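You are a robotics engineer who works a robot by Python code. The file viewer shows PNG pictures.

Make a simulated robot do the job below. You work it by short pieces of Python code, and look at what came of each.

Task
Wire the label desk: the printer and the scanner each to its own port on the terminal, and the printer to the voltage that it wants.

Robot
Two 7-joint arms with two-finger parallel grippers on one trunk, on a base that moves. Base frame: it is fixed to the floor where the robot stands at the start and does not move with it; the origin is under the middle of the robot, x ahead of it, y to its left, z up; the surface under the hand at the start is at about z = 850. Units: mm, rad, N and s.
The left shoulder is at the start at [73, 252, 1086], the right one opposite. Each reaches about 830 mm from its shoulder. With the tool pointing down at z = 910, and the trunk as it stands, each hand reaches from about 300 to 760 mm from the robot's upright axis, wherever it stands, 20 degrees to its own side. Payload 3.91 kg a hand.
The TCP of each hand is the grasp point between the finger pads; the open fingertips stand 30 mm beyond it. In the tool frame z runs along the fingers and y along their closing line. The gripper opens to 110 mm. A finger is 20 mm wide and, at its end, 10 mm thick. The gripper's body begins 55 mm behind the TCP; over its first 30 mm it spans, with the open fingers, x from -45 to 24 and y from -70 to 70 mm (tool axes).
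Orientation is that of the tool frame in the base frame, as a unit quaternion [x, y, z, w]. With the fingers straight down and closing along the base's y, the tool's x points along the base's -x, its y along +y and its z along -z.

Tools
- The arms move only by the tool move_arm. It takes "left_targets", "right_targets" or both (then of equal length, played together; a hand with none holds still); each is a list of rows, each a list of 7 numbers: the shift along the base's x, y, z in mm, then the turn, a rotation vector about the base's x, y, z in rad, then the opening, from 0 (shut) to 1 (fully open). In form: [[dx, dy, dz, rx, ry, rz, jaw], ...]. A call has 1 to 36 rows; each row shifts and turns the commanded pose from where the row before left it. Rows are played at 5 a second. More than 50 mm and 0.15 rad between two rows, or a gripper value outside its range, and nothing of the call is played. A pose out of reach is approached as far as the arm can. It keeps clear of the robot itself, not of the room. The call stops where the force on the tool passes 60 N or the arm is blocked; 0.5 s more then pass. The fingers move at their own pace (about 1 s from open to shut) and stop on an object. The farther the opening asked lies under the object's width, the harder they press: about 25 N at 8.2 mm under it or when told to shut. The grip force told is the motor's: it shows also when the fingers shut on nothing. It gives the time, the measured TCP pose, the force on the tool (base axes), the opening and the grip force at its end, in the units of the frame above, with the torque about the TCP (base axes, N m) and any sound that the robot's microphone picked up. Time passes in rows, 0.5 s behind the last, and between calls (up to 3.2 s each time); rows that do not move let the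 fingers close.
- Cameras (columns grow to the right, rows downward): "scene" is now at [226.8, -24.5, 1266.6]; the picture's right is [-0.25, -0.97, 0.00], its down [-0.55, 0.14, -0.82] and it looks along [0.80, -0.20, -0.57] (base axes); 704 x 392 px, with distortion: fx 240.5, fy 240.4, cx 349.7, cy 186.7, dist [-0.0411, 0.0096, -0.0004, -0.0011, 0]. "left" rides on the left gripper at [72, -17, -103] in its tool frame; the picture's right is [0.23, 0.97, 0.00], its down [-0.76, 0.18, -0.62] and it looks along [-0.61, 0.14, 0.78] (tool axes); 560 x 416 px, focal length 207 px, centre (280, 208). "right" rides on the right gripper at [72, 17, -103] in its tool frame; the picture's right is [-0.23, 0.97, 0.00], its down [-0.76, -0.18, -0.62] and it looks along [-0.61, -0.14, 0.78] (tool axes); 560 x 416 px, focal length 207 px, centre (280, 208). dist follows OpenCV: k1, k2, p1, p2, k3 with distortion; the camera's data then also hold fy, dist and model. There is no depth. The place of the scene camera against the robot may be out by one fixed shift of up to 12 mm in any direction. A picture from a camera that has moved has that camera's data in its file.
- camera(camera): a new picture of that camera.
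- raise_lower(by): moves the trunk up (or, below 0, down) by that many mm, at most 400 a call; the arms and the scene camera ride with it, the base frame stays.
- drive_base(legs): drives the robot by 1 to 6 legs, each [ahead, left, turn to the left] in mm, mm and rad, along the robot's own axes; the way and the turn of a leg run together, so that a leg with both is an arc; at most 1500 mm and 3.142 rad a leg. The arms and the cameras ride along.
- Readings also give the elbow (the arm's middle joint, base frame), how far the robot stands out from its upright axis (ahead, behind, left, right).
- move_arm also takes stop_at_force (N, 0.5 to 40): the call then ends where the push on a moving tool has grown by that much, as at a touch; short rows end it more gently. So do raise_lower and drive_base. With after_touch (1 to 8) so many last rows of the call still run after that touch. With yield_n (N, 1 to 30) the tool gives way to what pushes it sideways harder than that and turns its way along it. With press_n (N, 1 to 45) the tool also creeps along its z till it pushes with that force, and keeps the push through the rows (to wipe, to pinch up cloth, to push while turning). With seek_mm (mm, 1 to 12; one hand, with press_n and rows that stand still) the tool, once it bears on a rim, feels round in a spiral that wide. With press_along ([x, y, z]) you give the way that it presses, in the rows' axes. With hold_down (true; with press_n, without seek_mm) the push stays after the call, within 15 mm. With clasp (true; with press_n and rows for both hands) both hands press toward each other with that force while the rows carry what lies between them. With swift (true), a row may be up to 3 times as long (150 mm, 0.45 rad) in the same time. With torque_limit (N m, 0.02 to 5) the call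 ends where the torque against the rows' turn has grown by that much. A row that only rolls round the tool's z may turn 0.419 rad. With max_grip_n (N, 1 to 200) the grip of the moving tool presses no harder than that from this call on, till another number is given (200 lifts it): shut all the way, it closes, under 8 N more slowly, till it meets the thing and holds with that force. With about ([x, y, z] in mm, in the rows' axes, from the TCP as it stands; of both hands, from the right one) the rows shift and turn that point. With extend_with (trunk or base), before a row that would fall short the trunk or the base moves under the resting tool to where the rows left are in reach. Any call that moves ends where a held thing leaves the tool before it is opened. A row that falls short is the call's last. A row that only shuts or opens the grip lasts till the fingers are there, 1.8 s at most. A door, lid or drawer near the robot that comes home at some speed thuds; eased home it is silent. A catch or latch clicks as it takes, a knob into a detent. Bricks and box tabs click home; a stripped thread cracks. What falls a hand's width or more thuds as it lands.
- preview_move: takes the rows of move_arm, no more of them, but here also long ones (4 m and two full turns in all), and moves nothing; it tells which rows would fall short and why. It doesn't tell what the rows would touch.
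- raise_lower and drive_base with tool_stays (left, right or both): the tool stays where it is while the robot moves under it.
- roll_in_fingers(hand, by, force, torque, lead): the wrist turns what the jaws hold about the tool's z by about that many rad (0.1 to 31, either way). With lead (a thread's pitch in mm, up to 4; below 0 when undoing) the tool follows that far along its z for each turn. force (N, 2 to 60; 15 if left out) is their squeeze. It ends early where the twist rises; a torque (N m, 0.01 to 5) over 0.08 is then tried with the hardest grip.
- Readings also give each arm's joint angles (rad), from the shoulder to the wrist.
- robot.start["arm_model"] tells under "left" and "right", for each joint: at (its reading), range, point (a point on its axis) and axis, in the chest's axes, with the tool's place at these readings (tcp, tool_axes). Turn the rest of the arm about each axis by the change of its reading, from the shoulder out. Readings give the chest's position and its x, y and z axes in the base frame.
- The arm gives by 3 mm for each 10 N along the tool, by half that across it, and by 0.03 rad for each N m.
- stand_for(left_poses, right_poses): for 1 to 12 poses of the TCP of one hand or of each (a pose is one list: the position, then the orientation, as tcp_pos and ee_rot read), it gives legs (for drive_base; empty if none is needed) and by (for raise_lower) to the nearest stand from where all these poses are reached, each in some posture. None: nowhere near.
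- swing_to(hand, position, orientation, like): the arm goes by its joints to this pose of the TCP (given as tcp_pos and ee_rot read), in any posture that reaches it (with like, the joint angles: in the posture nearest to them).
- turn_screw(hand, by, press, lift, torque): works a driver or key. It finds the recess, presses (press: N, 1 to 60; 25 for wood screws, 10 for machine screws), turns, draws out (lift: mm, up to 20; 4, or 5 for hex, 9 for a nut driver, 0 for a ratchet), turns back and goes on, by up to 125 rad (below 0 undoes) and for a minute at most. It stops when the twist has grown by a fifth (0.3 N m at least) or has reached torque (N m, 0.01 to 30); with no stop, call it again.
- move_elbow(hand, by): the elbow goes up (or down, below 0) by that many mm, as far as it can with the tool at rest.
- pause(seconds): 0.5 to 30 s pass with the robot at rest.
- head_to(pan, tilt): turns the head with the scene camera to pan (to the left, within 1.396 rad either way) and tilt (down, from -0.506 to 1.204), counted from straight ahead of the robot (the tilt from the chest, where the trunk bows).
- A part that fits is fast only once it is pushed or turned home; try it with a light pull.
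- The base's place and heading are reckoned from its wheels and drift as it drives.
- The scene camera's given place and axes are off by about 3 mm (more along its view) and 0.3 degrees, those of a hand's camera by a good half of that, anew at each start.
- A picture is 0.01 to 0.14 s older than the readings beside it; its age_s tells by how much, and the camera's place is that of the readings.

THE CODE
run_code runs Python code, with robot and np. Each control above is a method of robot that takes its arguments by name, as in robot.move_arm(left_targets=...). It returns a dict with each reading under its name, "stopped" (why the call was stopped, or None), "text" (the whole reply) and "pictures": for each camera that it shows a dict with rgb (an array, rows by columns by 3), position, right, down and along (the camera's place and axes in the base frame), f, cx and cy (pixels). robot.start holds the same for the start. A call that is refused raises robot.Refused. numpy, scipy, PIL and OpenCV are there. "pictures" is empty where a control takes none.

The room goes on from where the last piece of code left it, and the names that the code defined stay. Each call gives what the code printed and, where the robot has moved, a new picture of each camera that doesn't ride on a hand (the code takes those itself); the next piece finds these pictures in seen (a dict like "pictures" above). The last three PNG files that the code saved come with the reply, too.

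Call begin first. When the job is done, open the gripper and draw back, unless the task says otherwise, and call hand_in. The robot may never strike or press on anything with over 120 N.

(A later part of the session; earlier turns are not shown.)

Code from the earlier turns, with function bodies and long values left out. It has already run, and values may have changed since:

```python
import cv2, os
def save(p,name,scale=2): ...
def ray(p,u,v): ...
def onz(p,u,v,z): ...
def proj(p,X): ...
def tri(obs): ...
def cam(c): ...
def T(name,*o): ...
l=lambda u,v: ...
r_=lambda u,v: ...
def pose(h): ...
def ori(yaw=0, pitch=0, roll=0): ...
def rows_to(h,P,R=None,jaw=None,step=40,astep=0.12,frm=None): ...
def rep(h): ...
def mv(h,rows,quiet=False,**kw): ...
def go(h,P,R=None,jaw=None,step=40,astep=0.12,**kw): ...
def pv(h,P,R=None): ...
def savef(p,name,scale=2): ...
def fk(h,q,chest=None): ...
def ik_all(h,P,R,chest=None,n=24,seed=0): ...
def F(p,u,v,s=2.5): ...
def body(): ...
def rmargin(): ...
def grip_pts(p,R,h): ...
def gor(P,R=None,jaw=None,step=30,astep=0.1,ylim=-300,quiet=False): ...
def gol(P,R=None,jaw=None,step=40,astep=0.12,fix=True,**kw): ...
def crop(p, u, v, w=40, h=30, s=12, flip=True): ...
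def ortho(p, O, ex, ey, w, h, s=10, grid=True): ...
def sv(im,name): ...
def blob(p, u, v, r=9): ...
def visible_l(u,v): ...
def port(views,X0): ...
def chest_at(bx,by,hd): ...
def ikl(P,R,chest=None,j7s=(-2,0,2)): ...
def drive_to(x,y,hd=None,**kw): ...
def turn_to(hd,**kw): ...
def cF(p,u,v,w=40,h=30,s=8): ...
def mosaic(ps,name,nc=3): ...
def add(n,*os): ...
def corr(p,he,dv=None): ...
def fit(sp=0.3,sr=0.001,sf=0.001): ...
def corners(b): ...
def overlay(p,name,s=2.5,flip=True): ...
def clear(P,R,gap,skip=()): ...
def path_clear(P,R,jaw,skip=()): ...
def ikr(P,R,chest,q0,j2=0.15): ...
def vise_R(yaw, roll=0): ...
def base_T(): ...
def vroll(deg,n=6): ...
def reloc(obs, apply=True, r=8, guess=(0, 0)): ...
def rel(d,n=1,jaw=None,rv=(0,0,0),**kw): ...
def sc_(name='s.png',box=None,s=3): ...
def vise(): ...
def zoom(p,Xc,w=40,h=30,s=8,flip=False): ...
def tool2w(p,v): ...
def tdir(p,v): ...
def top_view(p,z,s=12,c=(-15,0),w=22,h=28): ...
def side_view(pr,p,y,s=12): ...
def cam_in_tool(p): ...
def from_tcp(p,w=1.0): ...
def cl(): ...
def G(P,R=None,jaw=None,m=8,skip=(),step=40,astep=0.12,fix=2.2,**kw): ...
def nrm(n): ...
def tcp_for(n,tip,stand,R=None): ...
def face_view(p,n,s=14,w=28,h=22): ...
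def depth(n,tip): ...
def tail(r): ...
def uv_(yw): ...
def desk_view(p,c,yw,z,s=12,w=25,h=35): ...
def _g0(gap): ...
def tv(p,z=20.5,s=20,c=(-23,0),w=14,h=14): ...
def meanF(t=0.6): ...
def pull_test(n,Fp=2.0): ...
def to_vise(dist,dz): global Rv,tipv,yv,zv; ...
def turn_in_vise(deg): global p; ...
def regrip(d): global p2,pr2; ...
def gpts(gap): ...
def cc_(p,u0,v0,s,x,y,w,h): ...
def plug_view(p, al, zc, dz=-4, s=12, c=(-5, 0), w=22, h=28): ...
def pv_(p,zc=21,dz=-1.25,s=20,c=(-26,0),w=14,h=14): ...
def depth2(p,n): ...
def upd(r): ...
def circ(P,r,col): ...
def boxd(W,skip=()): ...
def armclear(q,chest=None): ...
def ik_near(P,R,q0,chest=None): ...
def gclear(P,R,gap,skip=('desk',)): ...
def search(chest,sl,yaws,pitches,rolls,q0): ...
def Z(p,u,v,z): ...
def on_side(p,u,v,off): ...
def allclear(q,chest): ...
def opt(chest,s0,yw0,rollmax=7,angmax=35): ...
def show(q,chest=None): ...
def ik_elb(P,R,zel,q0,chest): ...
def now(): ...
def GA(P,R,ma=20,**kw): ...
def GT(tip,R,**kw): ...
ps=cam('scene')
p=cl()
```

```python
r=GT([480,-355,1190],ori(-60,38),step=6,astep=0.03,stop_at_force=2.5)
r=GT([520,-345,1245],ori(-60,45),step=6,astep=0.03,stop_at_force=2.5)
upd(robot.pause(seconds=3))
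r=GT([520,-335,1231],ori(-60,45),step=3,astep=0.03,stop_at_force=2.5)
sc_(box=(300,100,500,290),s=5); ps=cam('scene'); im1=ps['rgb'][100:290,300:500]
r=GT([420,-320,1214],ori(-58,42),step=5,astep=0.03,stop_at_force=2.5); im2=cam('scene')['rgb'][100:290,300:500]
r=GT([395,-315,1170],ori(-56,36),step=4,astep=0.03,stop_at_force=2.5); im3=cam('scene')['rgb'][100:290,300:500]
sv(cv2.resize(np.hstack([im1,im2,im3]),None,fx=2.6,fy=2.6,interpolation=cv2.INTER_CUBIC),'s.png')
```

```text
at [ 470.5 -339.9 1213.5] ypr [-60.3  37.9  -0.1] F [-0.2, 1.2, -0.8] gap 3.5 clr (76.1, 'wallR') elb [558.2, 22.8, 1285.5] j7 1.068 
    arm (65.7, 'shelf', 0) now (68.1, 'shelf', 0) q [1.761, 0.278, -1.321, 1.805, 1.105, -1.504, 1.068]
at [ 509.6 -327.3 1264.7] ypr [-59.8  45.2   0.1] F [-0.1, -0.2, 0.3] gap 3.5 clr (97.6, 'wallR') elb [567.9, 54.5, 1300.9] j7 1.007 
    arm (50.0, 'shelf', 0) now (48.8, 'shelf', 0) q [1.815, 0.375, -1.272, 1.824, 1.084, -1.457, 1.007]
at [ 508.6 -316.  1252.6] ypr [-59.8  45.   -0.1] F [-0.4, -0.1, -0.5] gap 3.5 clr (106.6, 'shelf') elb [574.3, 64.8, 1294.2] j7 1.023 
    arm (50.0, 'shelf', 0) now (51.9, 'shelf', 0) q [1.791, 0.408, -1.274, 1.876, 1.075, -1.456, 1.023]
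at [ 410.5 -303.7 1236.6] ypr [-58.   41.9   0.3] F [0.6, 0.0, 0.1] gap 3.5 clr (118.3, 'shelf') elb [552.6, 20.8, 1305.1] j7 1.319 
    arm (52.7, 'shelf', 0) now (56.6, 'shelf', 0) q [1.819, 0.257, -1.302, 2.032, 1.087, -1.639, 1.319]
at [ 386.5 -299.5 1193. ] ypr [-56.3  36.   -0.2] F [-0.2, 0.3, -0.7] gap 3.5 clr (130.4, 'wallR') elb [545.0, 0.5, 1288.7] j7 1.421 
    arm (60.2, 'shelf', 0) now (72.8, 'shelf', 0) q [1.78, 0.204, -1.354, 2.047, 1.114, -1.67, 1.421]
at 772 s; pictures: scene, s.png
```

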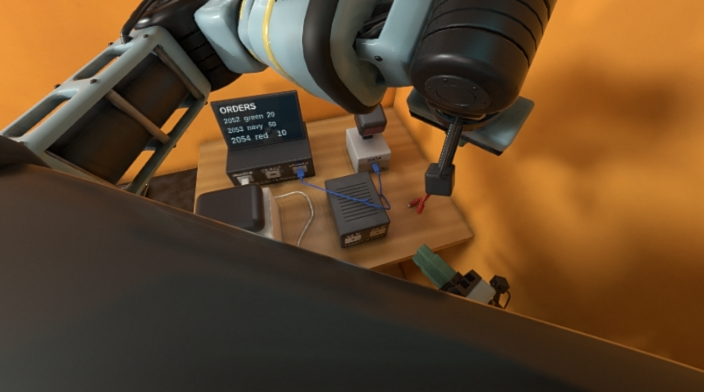

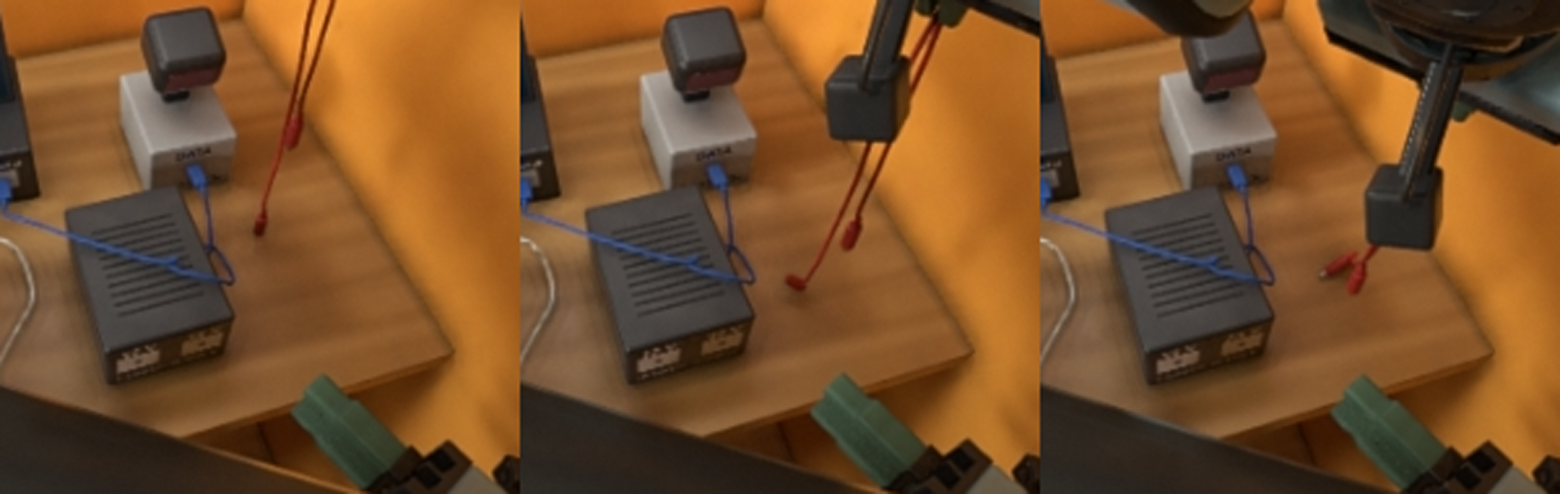

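```python
ims=[]
def snap(): ims.append(cam('scene')['rgb'][130:290,310:490])
r=GT([398,-372,1125],ori(-58,30),step=5,astep=0.03,stop_at_force=2.5)
r=GT([398,-372,1097],ori(-58,27),step=3,astep=0.03,stop_at_force=2.5); snap()
r=GT([390,-295,1075],ori(-52,22),step=5,astep=0.03,stop_at_force=2.5); snap()
r=GT([383,-225,1020],ori(-40,15),step=5,astep=0.03,stop_at_force=2.5); snap()
sv(cv2.resize(np.hstack(ims),None,fx=2.8,fy=2.8,interpolation=cv2.INTER_CUBIC),'s.png'); p=cl(); savef(p,'a.png',2.5)
```

```text
at [ 391.1 -358.6 1150.8] ypr [-58.3  29.8   0.2] F [-0.1, 0.4, -0.8] gap 3.5 clr (71.5, 'wallR') elb [524.2, -36.2, 1266.3] j7 1.255 
    arm (78.1, 'shelf', 0) now (103.7, 'shelf', 0) q [1.714, 0.077, -1.41, 1.765, 1.114, -1.576, 1.255]
at [ 391.6 -360.5 1123.5] ypr [-57.7  27.2   0.1] F [-0.2, -0.5, -0.4] gap 3.5 clr (67.7, 'wallR') elb [521.7, -39.8, 1250.8] j7 1.251 
    arm (105.1, 'shelf', 0) now (109.3, 'wallR', 7) q [1.672, 0.066, -1.435, 1.735, 1.108, -1.566, 1.251]
at [ 382.8 -288.1 1102.2] ypr [-52.3  21.9   0.1] F [-0.4, 0.2, -0.7] gap 3.5 clr (74.0, 'wallR') elb [544.7, -4.7, 1241.7] j7 1.449 
    arm (113.1, 'shelf', 0) now (112.0, 'shelf', 0) q [1.635, 0.19, -1.443, 1.977, 1.173, -1.665, 1.449]
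at [ 376.6 -218.3 1047.7] ypr [-39.7  15.   -0.3] F [0.6, 0.1, -0.9] gap 3.5 clr (89.7, 'ps') elb [558.2, 29.3, 1204.3] j7 1.728 
    arm (116.1, 'shelf', 0) now (137.0, 'shelf', 0) q [1.524, 0.3, -1.497, 2.142, 1.176, -1.719, 1.728]
at 794 s; pictures: scene, s.png, a.png
```

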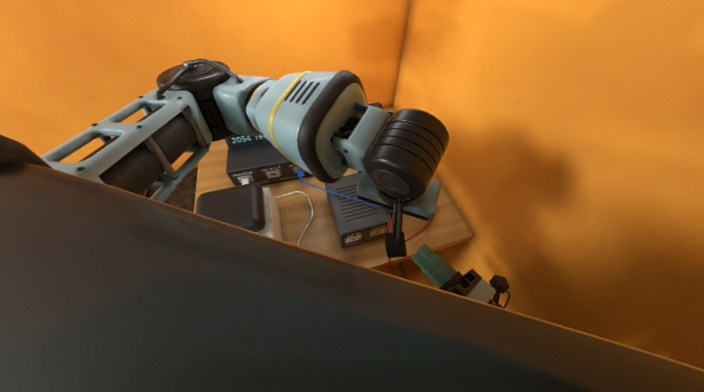

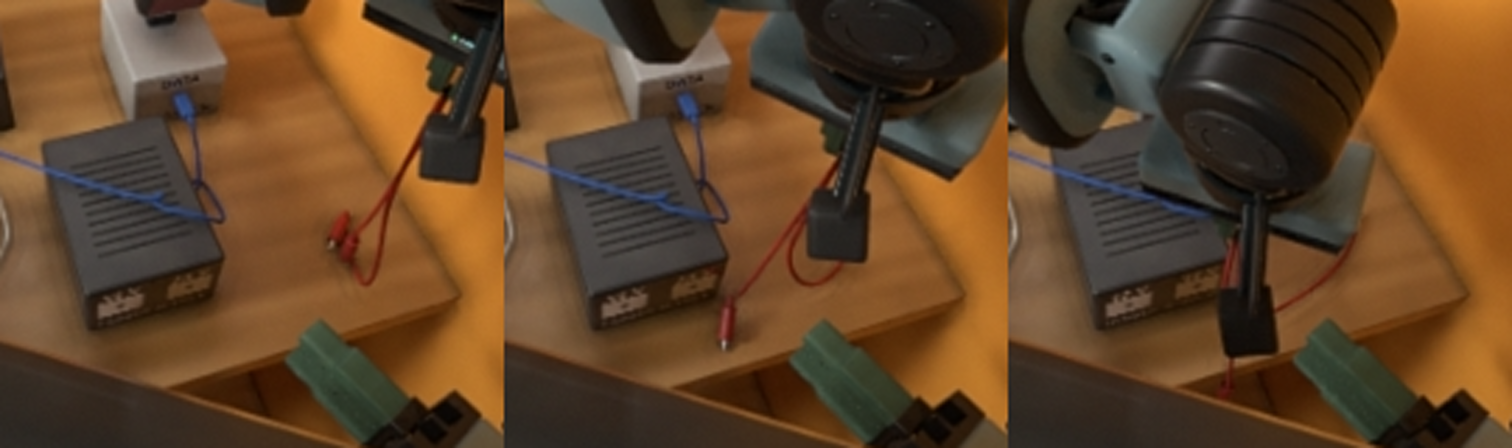

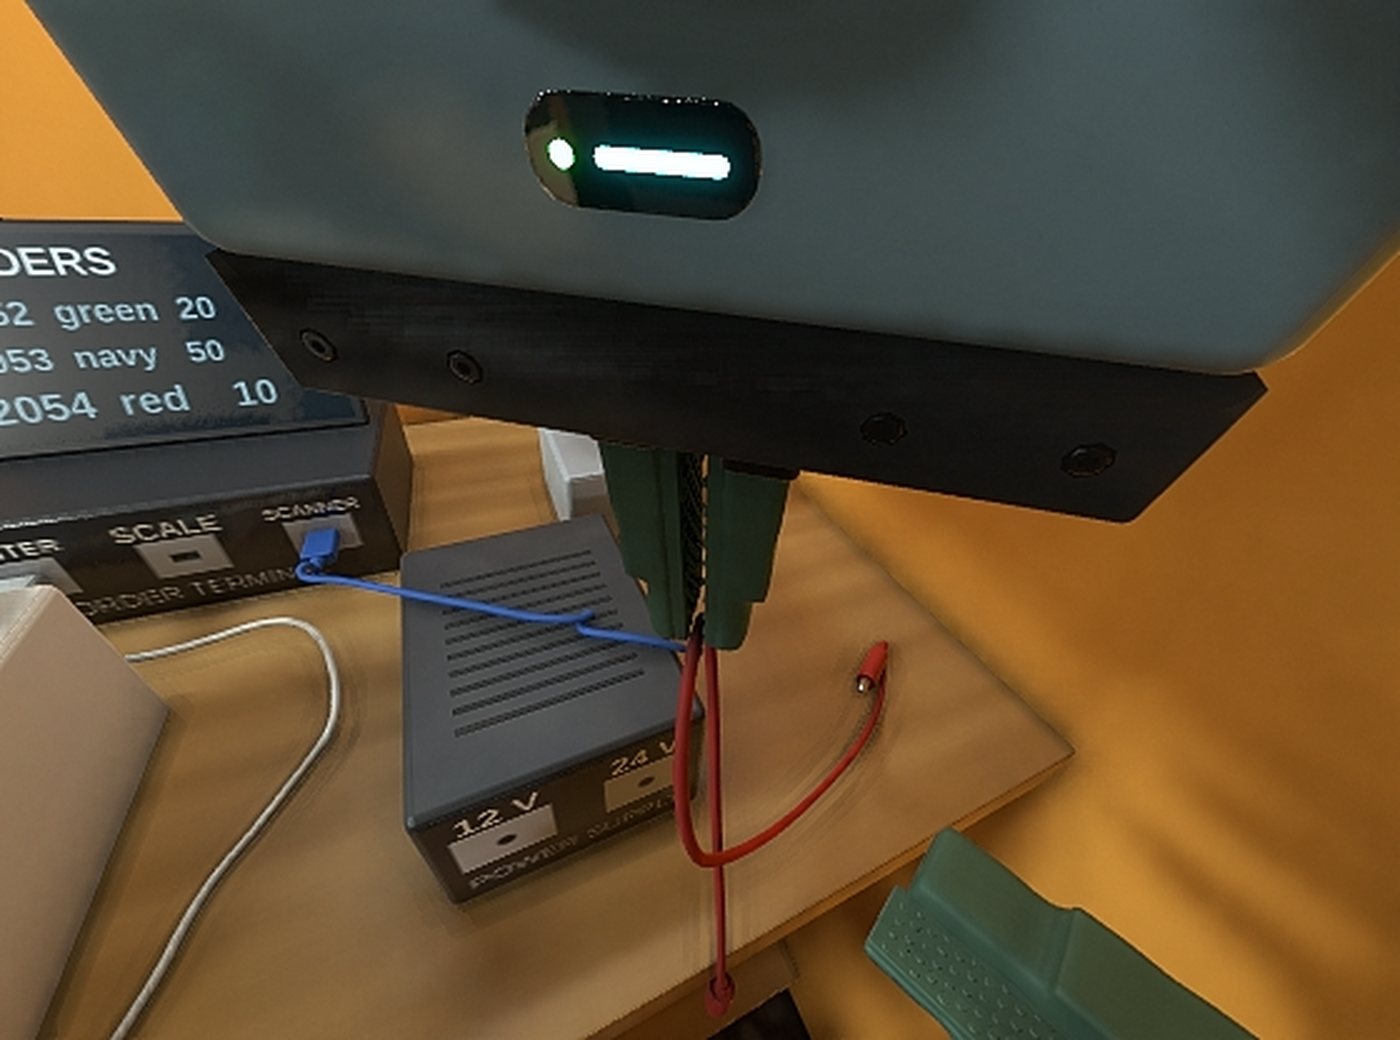

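```python
ims=[]
r=GT([358,-235,1065],ori(-45,18),step=4,astep=0.03,stop_at_force=2)
if not r['stopped']: r=GT([360,-255,1135],ori(-52,25),step=4,astep=0.03,stop_at_force=2); snap()
if not r['stopped']: r=GT([505,-325,1125],ori(-58,30),step=5,astep=0.03,stop_at_force=2); upd(robot.pause(seconds=3)); snap()
sv(cv2.resize(np.hstack(ims),None,fx=3.5,fy=3.5,interpolation=cv2.INTER_CUBIC),'s.png'); p=cl(); savef(p,'a.png',2.5)
```

```text
at [ 351.4 -228.6 1094.9] ypr [-45.   18.2   0.3] F [0.9, -0.3, -0.8] gap 3.5 clr (95.8, 'ps') elb [549.1, 2.4, 1244.5] j7 1.738 
    arm (117.4, 'shelf', 0) now (104.1, 'shelf', 0) q [1.655, 0.22, -1.475, 2.162, 1.269, -1.733, 1.738]
at [ 351.9 -245.1 1162. ] ypr [-52.   24.8  -0.2] F [0.5, 0.1, 0.0] gap 3.5 clr (147.1, 'ps') elb [544.7, 2.1, 1291.4] j7 1.614 
    arm (74.3, 'shelf', 0) now (73.4, 'shelf', 0) q [1.775, 0.209, -1.375, 2.157, 1.309, -1.735, 1.614]
at [ 497.5 -310.6 1152. ] ypr [-58.3  30.3   0. ] F [0.7, 0.0, 0.9] gap 3.5 clr (121.7, 'wallR') elb [567.0, 49.2, 1267.5] j7 1.056 
    arm (70.5, 'shelf', 0) now (76.3, 'shelf', 0) q [1.714, 0.368, -1.408, 1.824, 1.162, -1.464, 1.056]
at 816 s; pictures: scene, s.png, a.png
```

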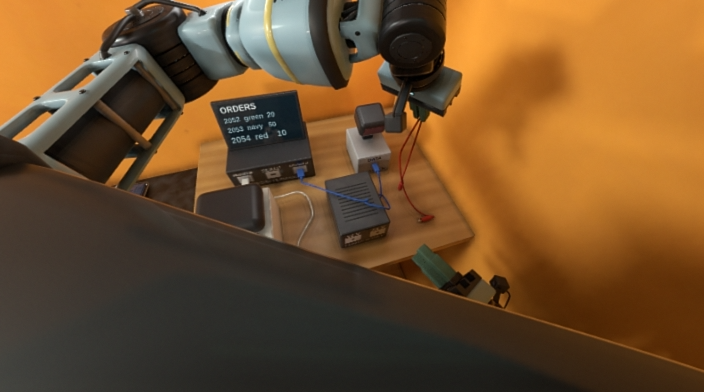

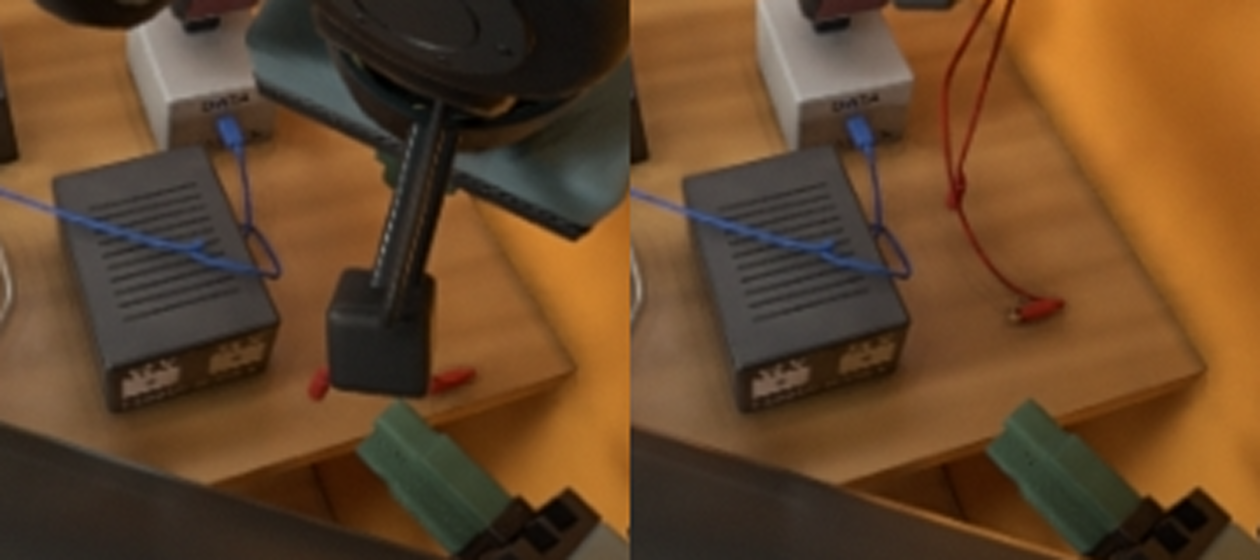

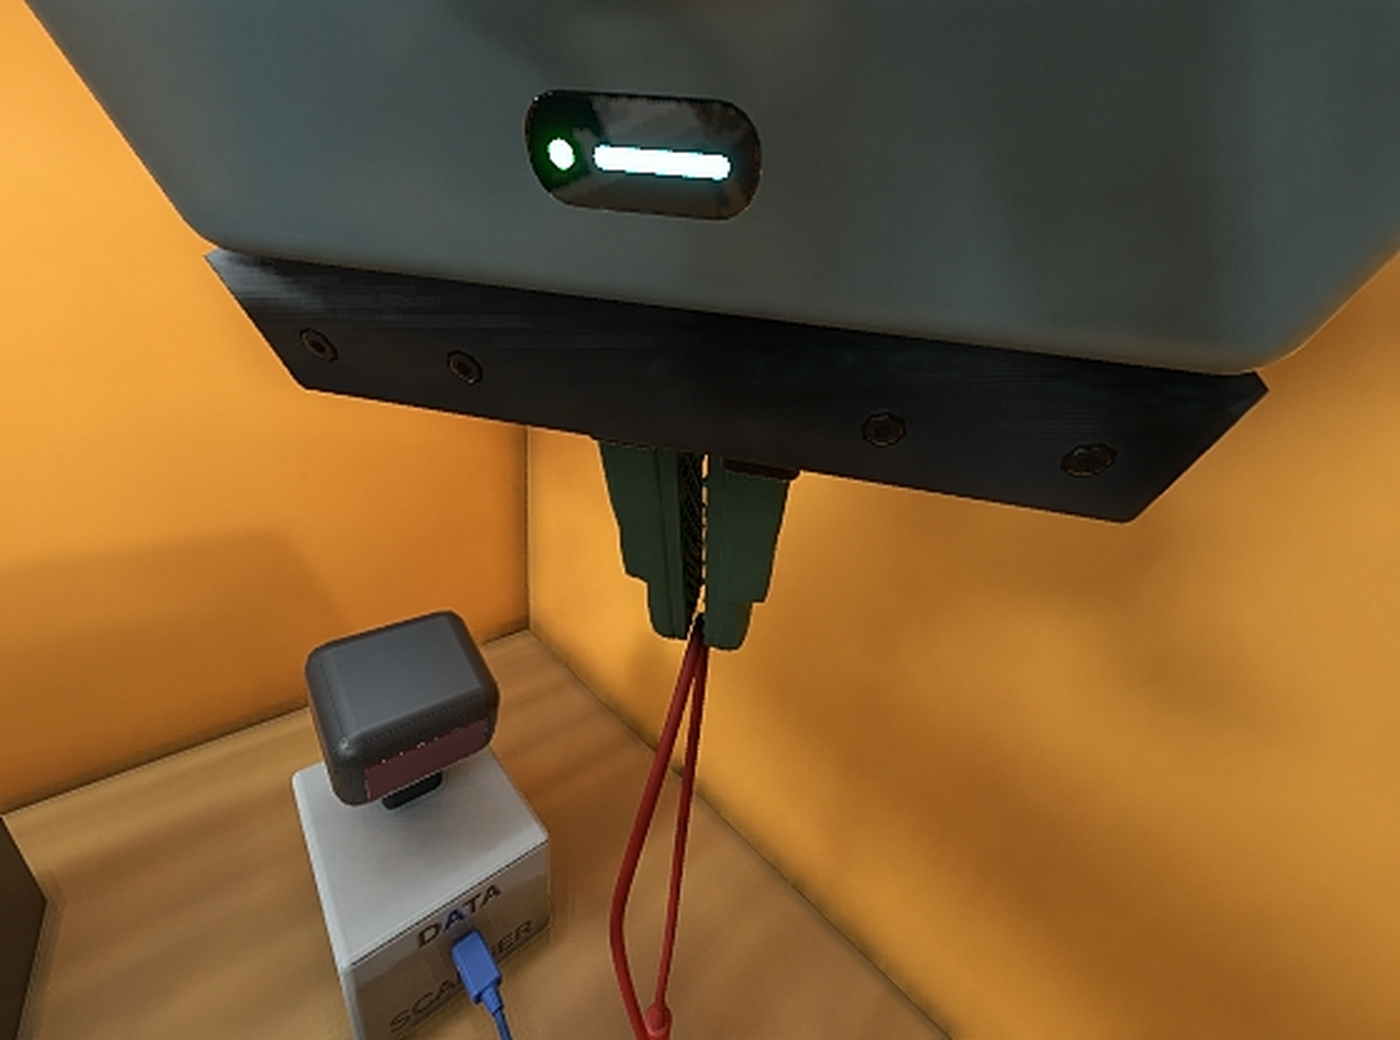

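```python
ims=[]
r=GT([470,-350,1240],ori(-60,45),step=5,astep=0.03,stop_at_force=2)
r=GT([560,-375,1245],ori(-62,45),step=5,astep=0.03,stop_at_force=2); upd(robot.pause(seconds=2))
r=GT([550,-380,1185],ori(-62,40),step=5,astep=0.03,stop_at_force=2); snap()
r=GT([480,-385,1105],ori(-62,30),step=5,astep=0.03,stop_at_force=2); snap()
r=GT([455,-372,1060],ori(-60,25),step=4,astep=0.03,stop_at_force=2); snap()
sv(cv2.resize(np.hstack(ims),None,fx=2.8,fy=2.8,interpolation=cv2.INTER_CUBIC),'s.png'); p=cl(); savef(p,'a.png',2.5)
```

```text
at [ 459.7 -331.8 1261.6] ypr [-59.8  45.1   0.2] F [-0.3, 0.5, -0.3] gap 3.5 clr (102.5, 'wallR') elb [554.9, 35.9, 1320.6] j7 1.154 
    arm (47.1, 'shelf', 0) now (46.8, 'shelf', 0) q [1.868, 0.302, -1.328, 1.883, 1.094, -1.485, 1.154]
at [ 551.1 -357.6 1267. ] ypr [-61.8  45.1  -0.3] F [-0.1, -0.2, -0.7] gap 3.5 clr (64.8, 'shelf') elb [562.8, 42.7, 1305.3] j7 0.841 
    arm (46.5, 'shelf', 0) now (50.7, 'shelf', 0) q [1.819, 0.344, -1.302, 1.621, 1.124, -1.332, 0.841]
at [ 538.8 -364.4 1208.3] ypr [-61.7  39.6   0.3] F [0.4, 0.1, -0.6] gap 3.5 clr (66.8, 'shelf') elb [563.3, 31.2, 1282.7] j7 0.86 
    arm (53.7, 'shelf', 0) now (66.3, 'shelf', 0) q [1.763, 0.307, -1.363, 1.606, 1.119, -1.335, 0.86]
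at [ 472.5 -371.9 1131.6] ypr [-62.3  29.8   0. ] F [0.4, -0.5, 0.0] gap 3.5 clr (65.4, 'wallR') elb [543.0, -4.0, 1258.6] j7 0.979 
    arm (72.2, 'shelf', 0) now (97.5, 'shelf', 0) q [1.688, 0.187, -1.442, 1.621, 1.134, -1.401, 0.979]
at [ 448.9 -362.3 1086.3] ypr [-60.   25.1  -0. ] F [-0.4, 0.8, -0.1] gap 3.5 clr (65.8, 'wallR') elb [539.4, -10.7, 1240.3] j7 1.075 
    arm (101.0, 'shelf', 0) now (108.9, 'wallR', 7) q [1.639, 0.159, -1.499, 1.644, 1.129, -1.424, 1.075]
at 846 s; pictures: scene, s.png, a.png
```

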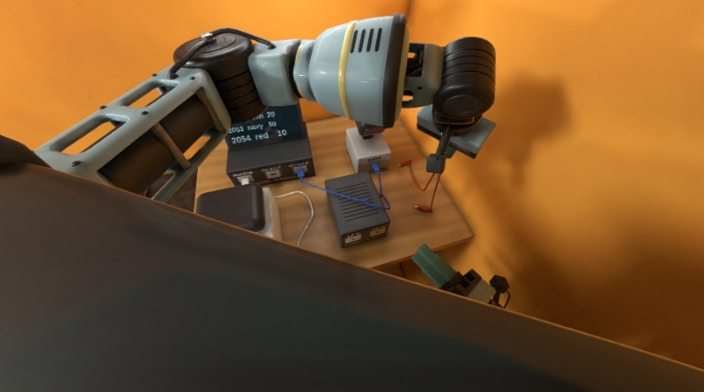

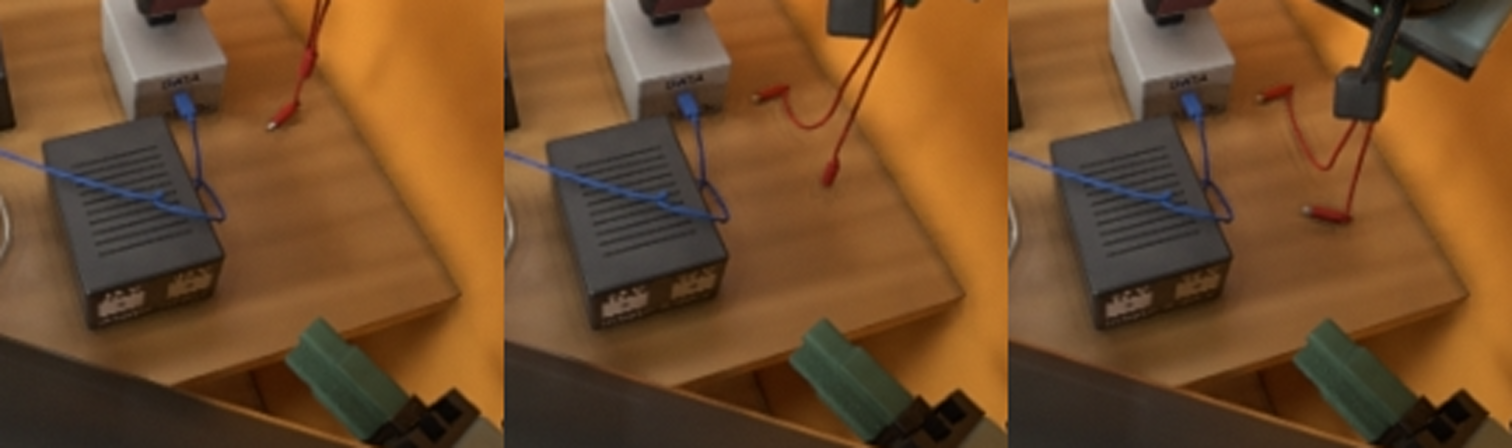

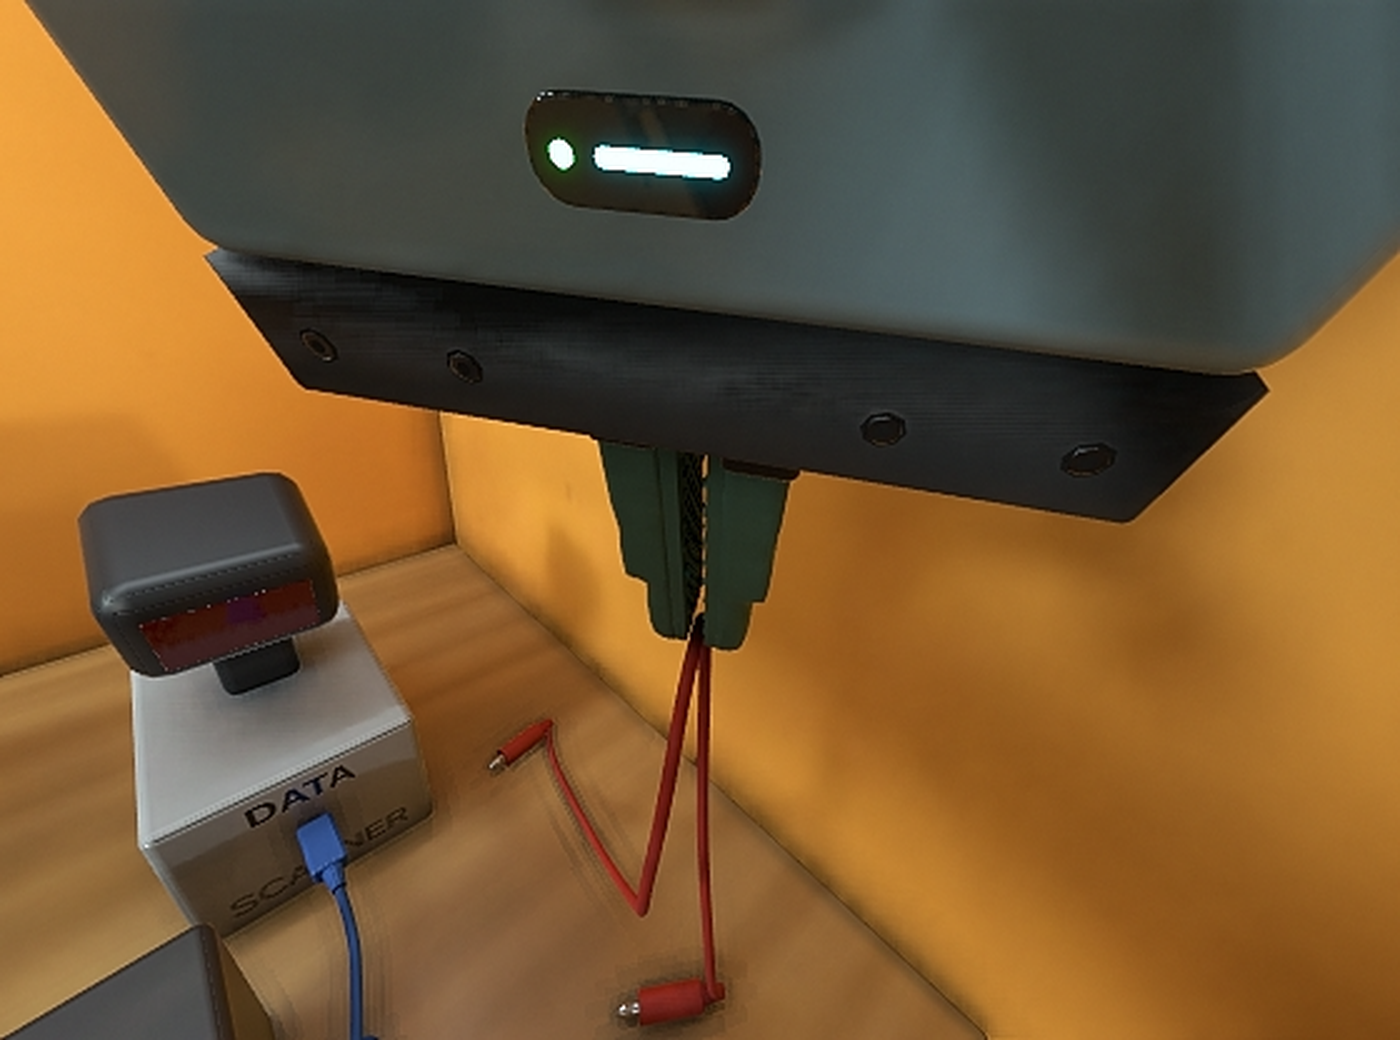

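```python
mv('right',[[0,0,0,0,0,0,0.08]]*2)
ims=[]
r=GT([400,-335,1000],ori(-45,15),step=5,astep=0.03,stop_at_force=2)
if not r['stopped']: r=GT([378,-290,935],ori(-25,5),step=5,astep=0.03,stop_at_force=2); pa=cl()
if not r['stopped']: r=GT([372,-235,905],ori(-15,0),step=5,astep=0.03,stop_at_force=2); pb=cl()
savef(pa,'a.png',2.0); savef(pb,'b.png',2.0)
```

```text
right p [ 286.7 -265.9  961.6] z [0.935, 0.355, 0.001] y [0.001, -0.001, -1.0] F [-0.3, -0.1, 0.8] T [-0.02, 0.04, 0.02] gap 7.9 gf 0.0 stop None
at [ 394.3 -328.9 1028.7] ypr [-44.7  14.9  -0.1] F [0.5, -0.7, 0.1] gap 3.5 clr (68.7, 'wallR') elb [522.7, -31.8, 1201.2] j7 1.435 
    arm (108.8, 'wallR', 5) now (109.3, 'wallR', 5) q [1.532, 0.082, -1.531, 1.686, 1.148, -1.58, 1.435]
at [ 374.6 -288.7  965.4] ypr [-25.3   4.8   0. ] F [-0.4, 0.4, -0.2] gap 3.5 clr (38.3, 'ps') elb [519.0, -18.8, 1158.0] j7 1.759 
    arm (95.8, 'lid', 0) now (97.6, 'lid', 0) q [1.393, 0.112, -1.552, 1.693, 1.18, -1.607, 1.759]
at [ 371.7 -234.7  934.6] ypr [-14.9  -0.    0.1] F [0.4, -0.4, 0.7] gap 3.5 clr (14.6, 'ps') elb [532.2, 25.7, 1131.6] j7 1.951 
    arm (66.7, 'lid', 0) now (68.3, 'lid', 0) q [1.306, 0.25, -1.564, 1.841, 1.178, -1.588, 1.951]
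at 860 s; pictures: scene, a.png, b.png
```

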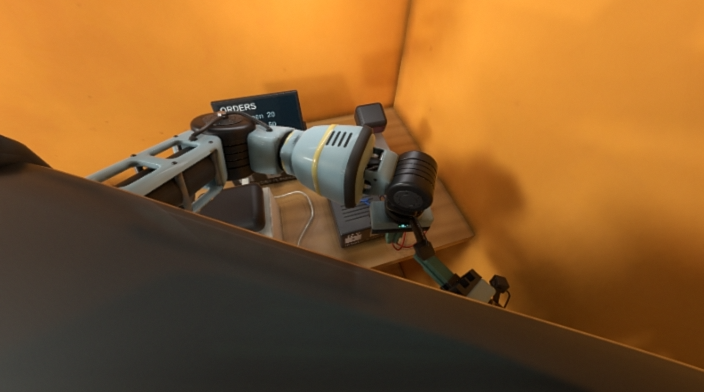

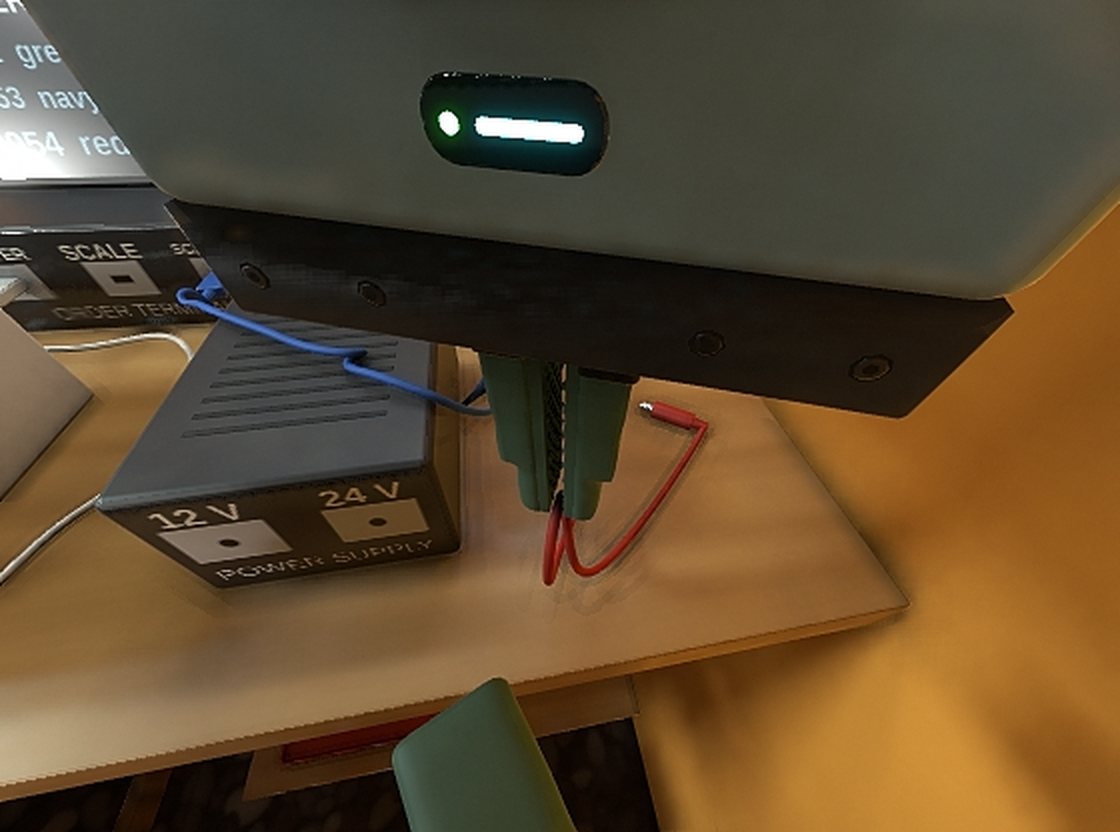

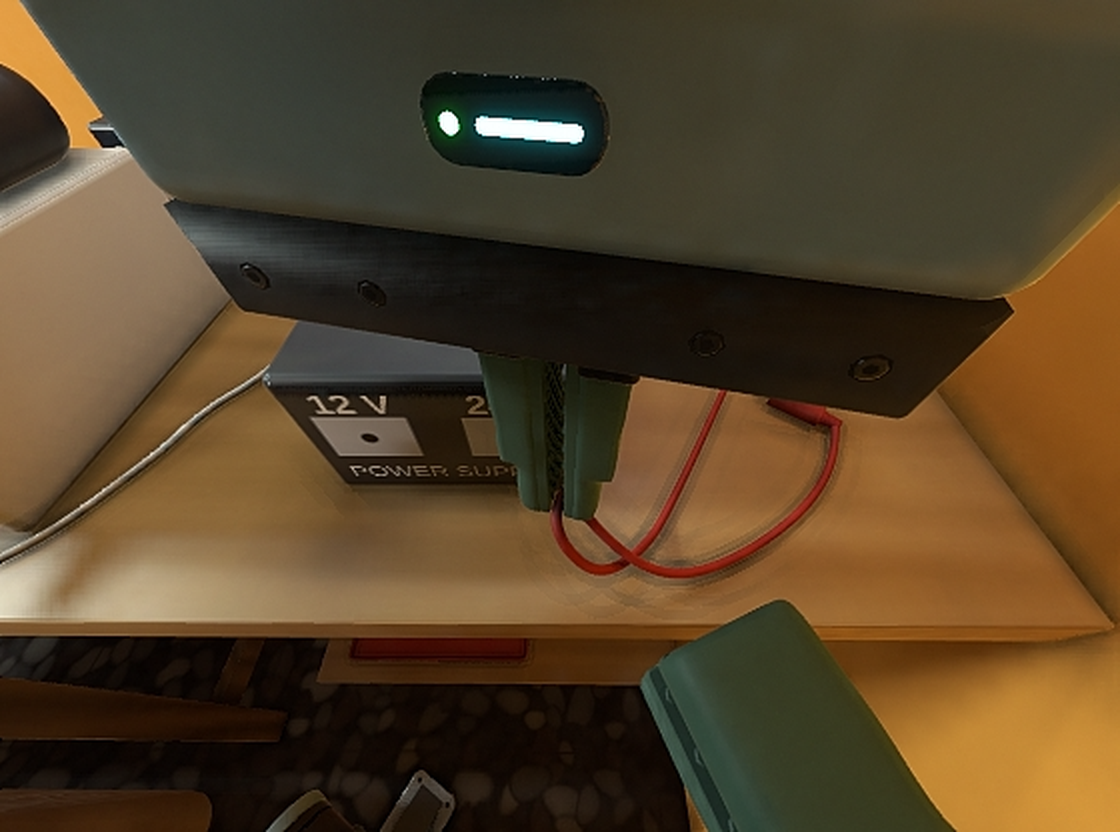

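```python
ims=[]
r=GT([374,-170,878],ori(-25,0),step=4,astep=0.03,stop_at_force=2); snap()
if not r['stopped']: r=GT([376,-115,864],ori(-45,0),step=4,astep=0.03,stop_at_force=2,m=6); snap()
p=cl(); savef(p,'a.png',2.0); sv(cv2.resize(np.hstack(ims),None,fx=3.5,fy=3.5,interpolation=cv2.INTER_CUBIC),'s.png')
```

```text
at [ 373.9 -169.2  908.3] ypr [-25.1   0.4  -0.1] F [-0.6, 0.4, -0.7] gap 3.5 clr (15.2, 'ps') elb [550.4, 82.6, 1118.0] j7 1.831 
    arm (60.5, 'lid', 0) now (57.8, 'lid', 0) q [1.258, 0.421, -1.637, 2.042, 1.091, -1.538, 1.831]
   >> heard: thud
at [ 374.8 -116.2  892.7] ypr [-44.8  -0.   -0.3] F [-0.2, 0.8, 0.0] gap 3.5 clr (13.2, 'ps') elb [562.8, 127.4, 1129.8] j7 1.529 
    arm (50.7, 'lid', 2) now (49.8, 'lid', 2) q [1.278, 0.555, -1.747, 2.182, 1.042, -1.461, 1.529]
at 869 s; pictures: scene, a.png, s.png
```

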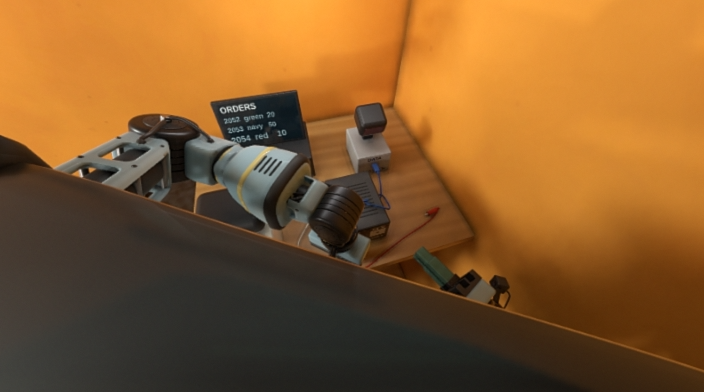

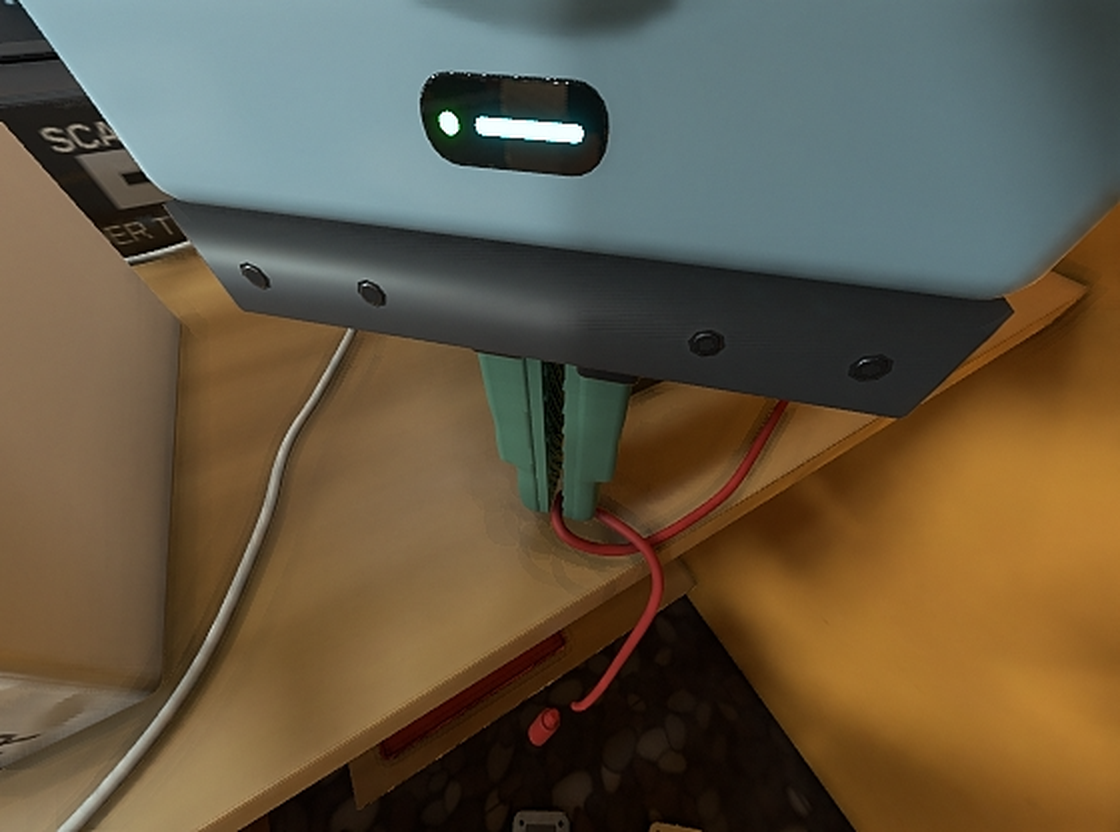

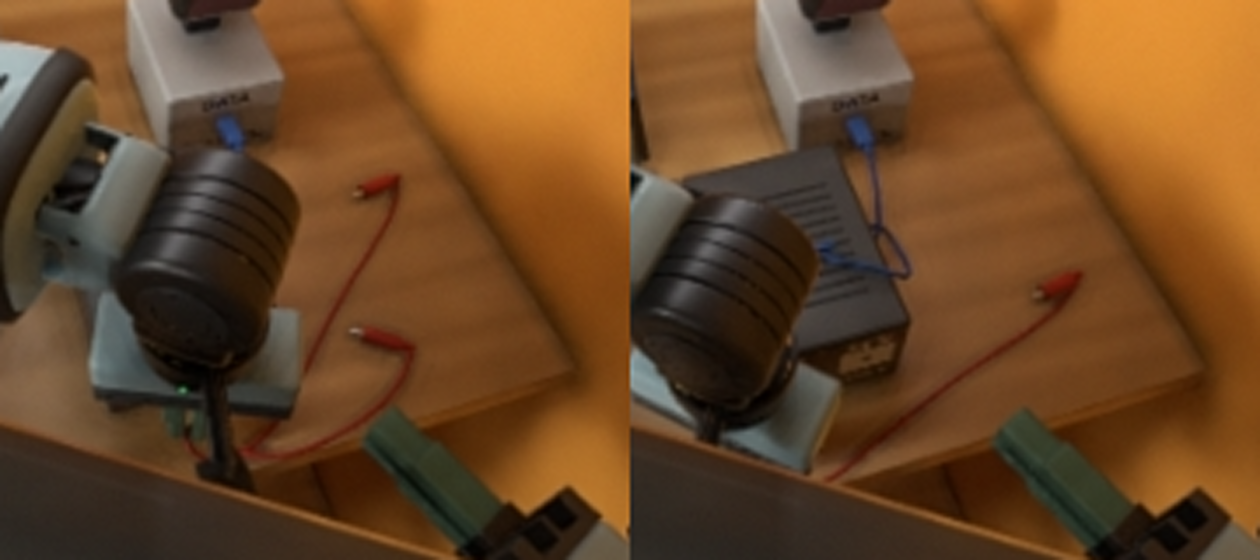

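```python
upd(robot.pause(seconds=3))
p=cl(); savef(p,'a.png',2.5); pr=cam('right'); sv(cv2.resize(pr['rgb'],None,fx=2,fy=2,interpolation=cv2.INTER_CUBIC),'b.png'); sc_(box=(300,100,500,290),s=5)
```

```text
at 880 s; pictures: scene, a.png, b.png, s.png
```

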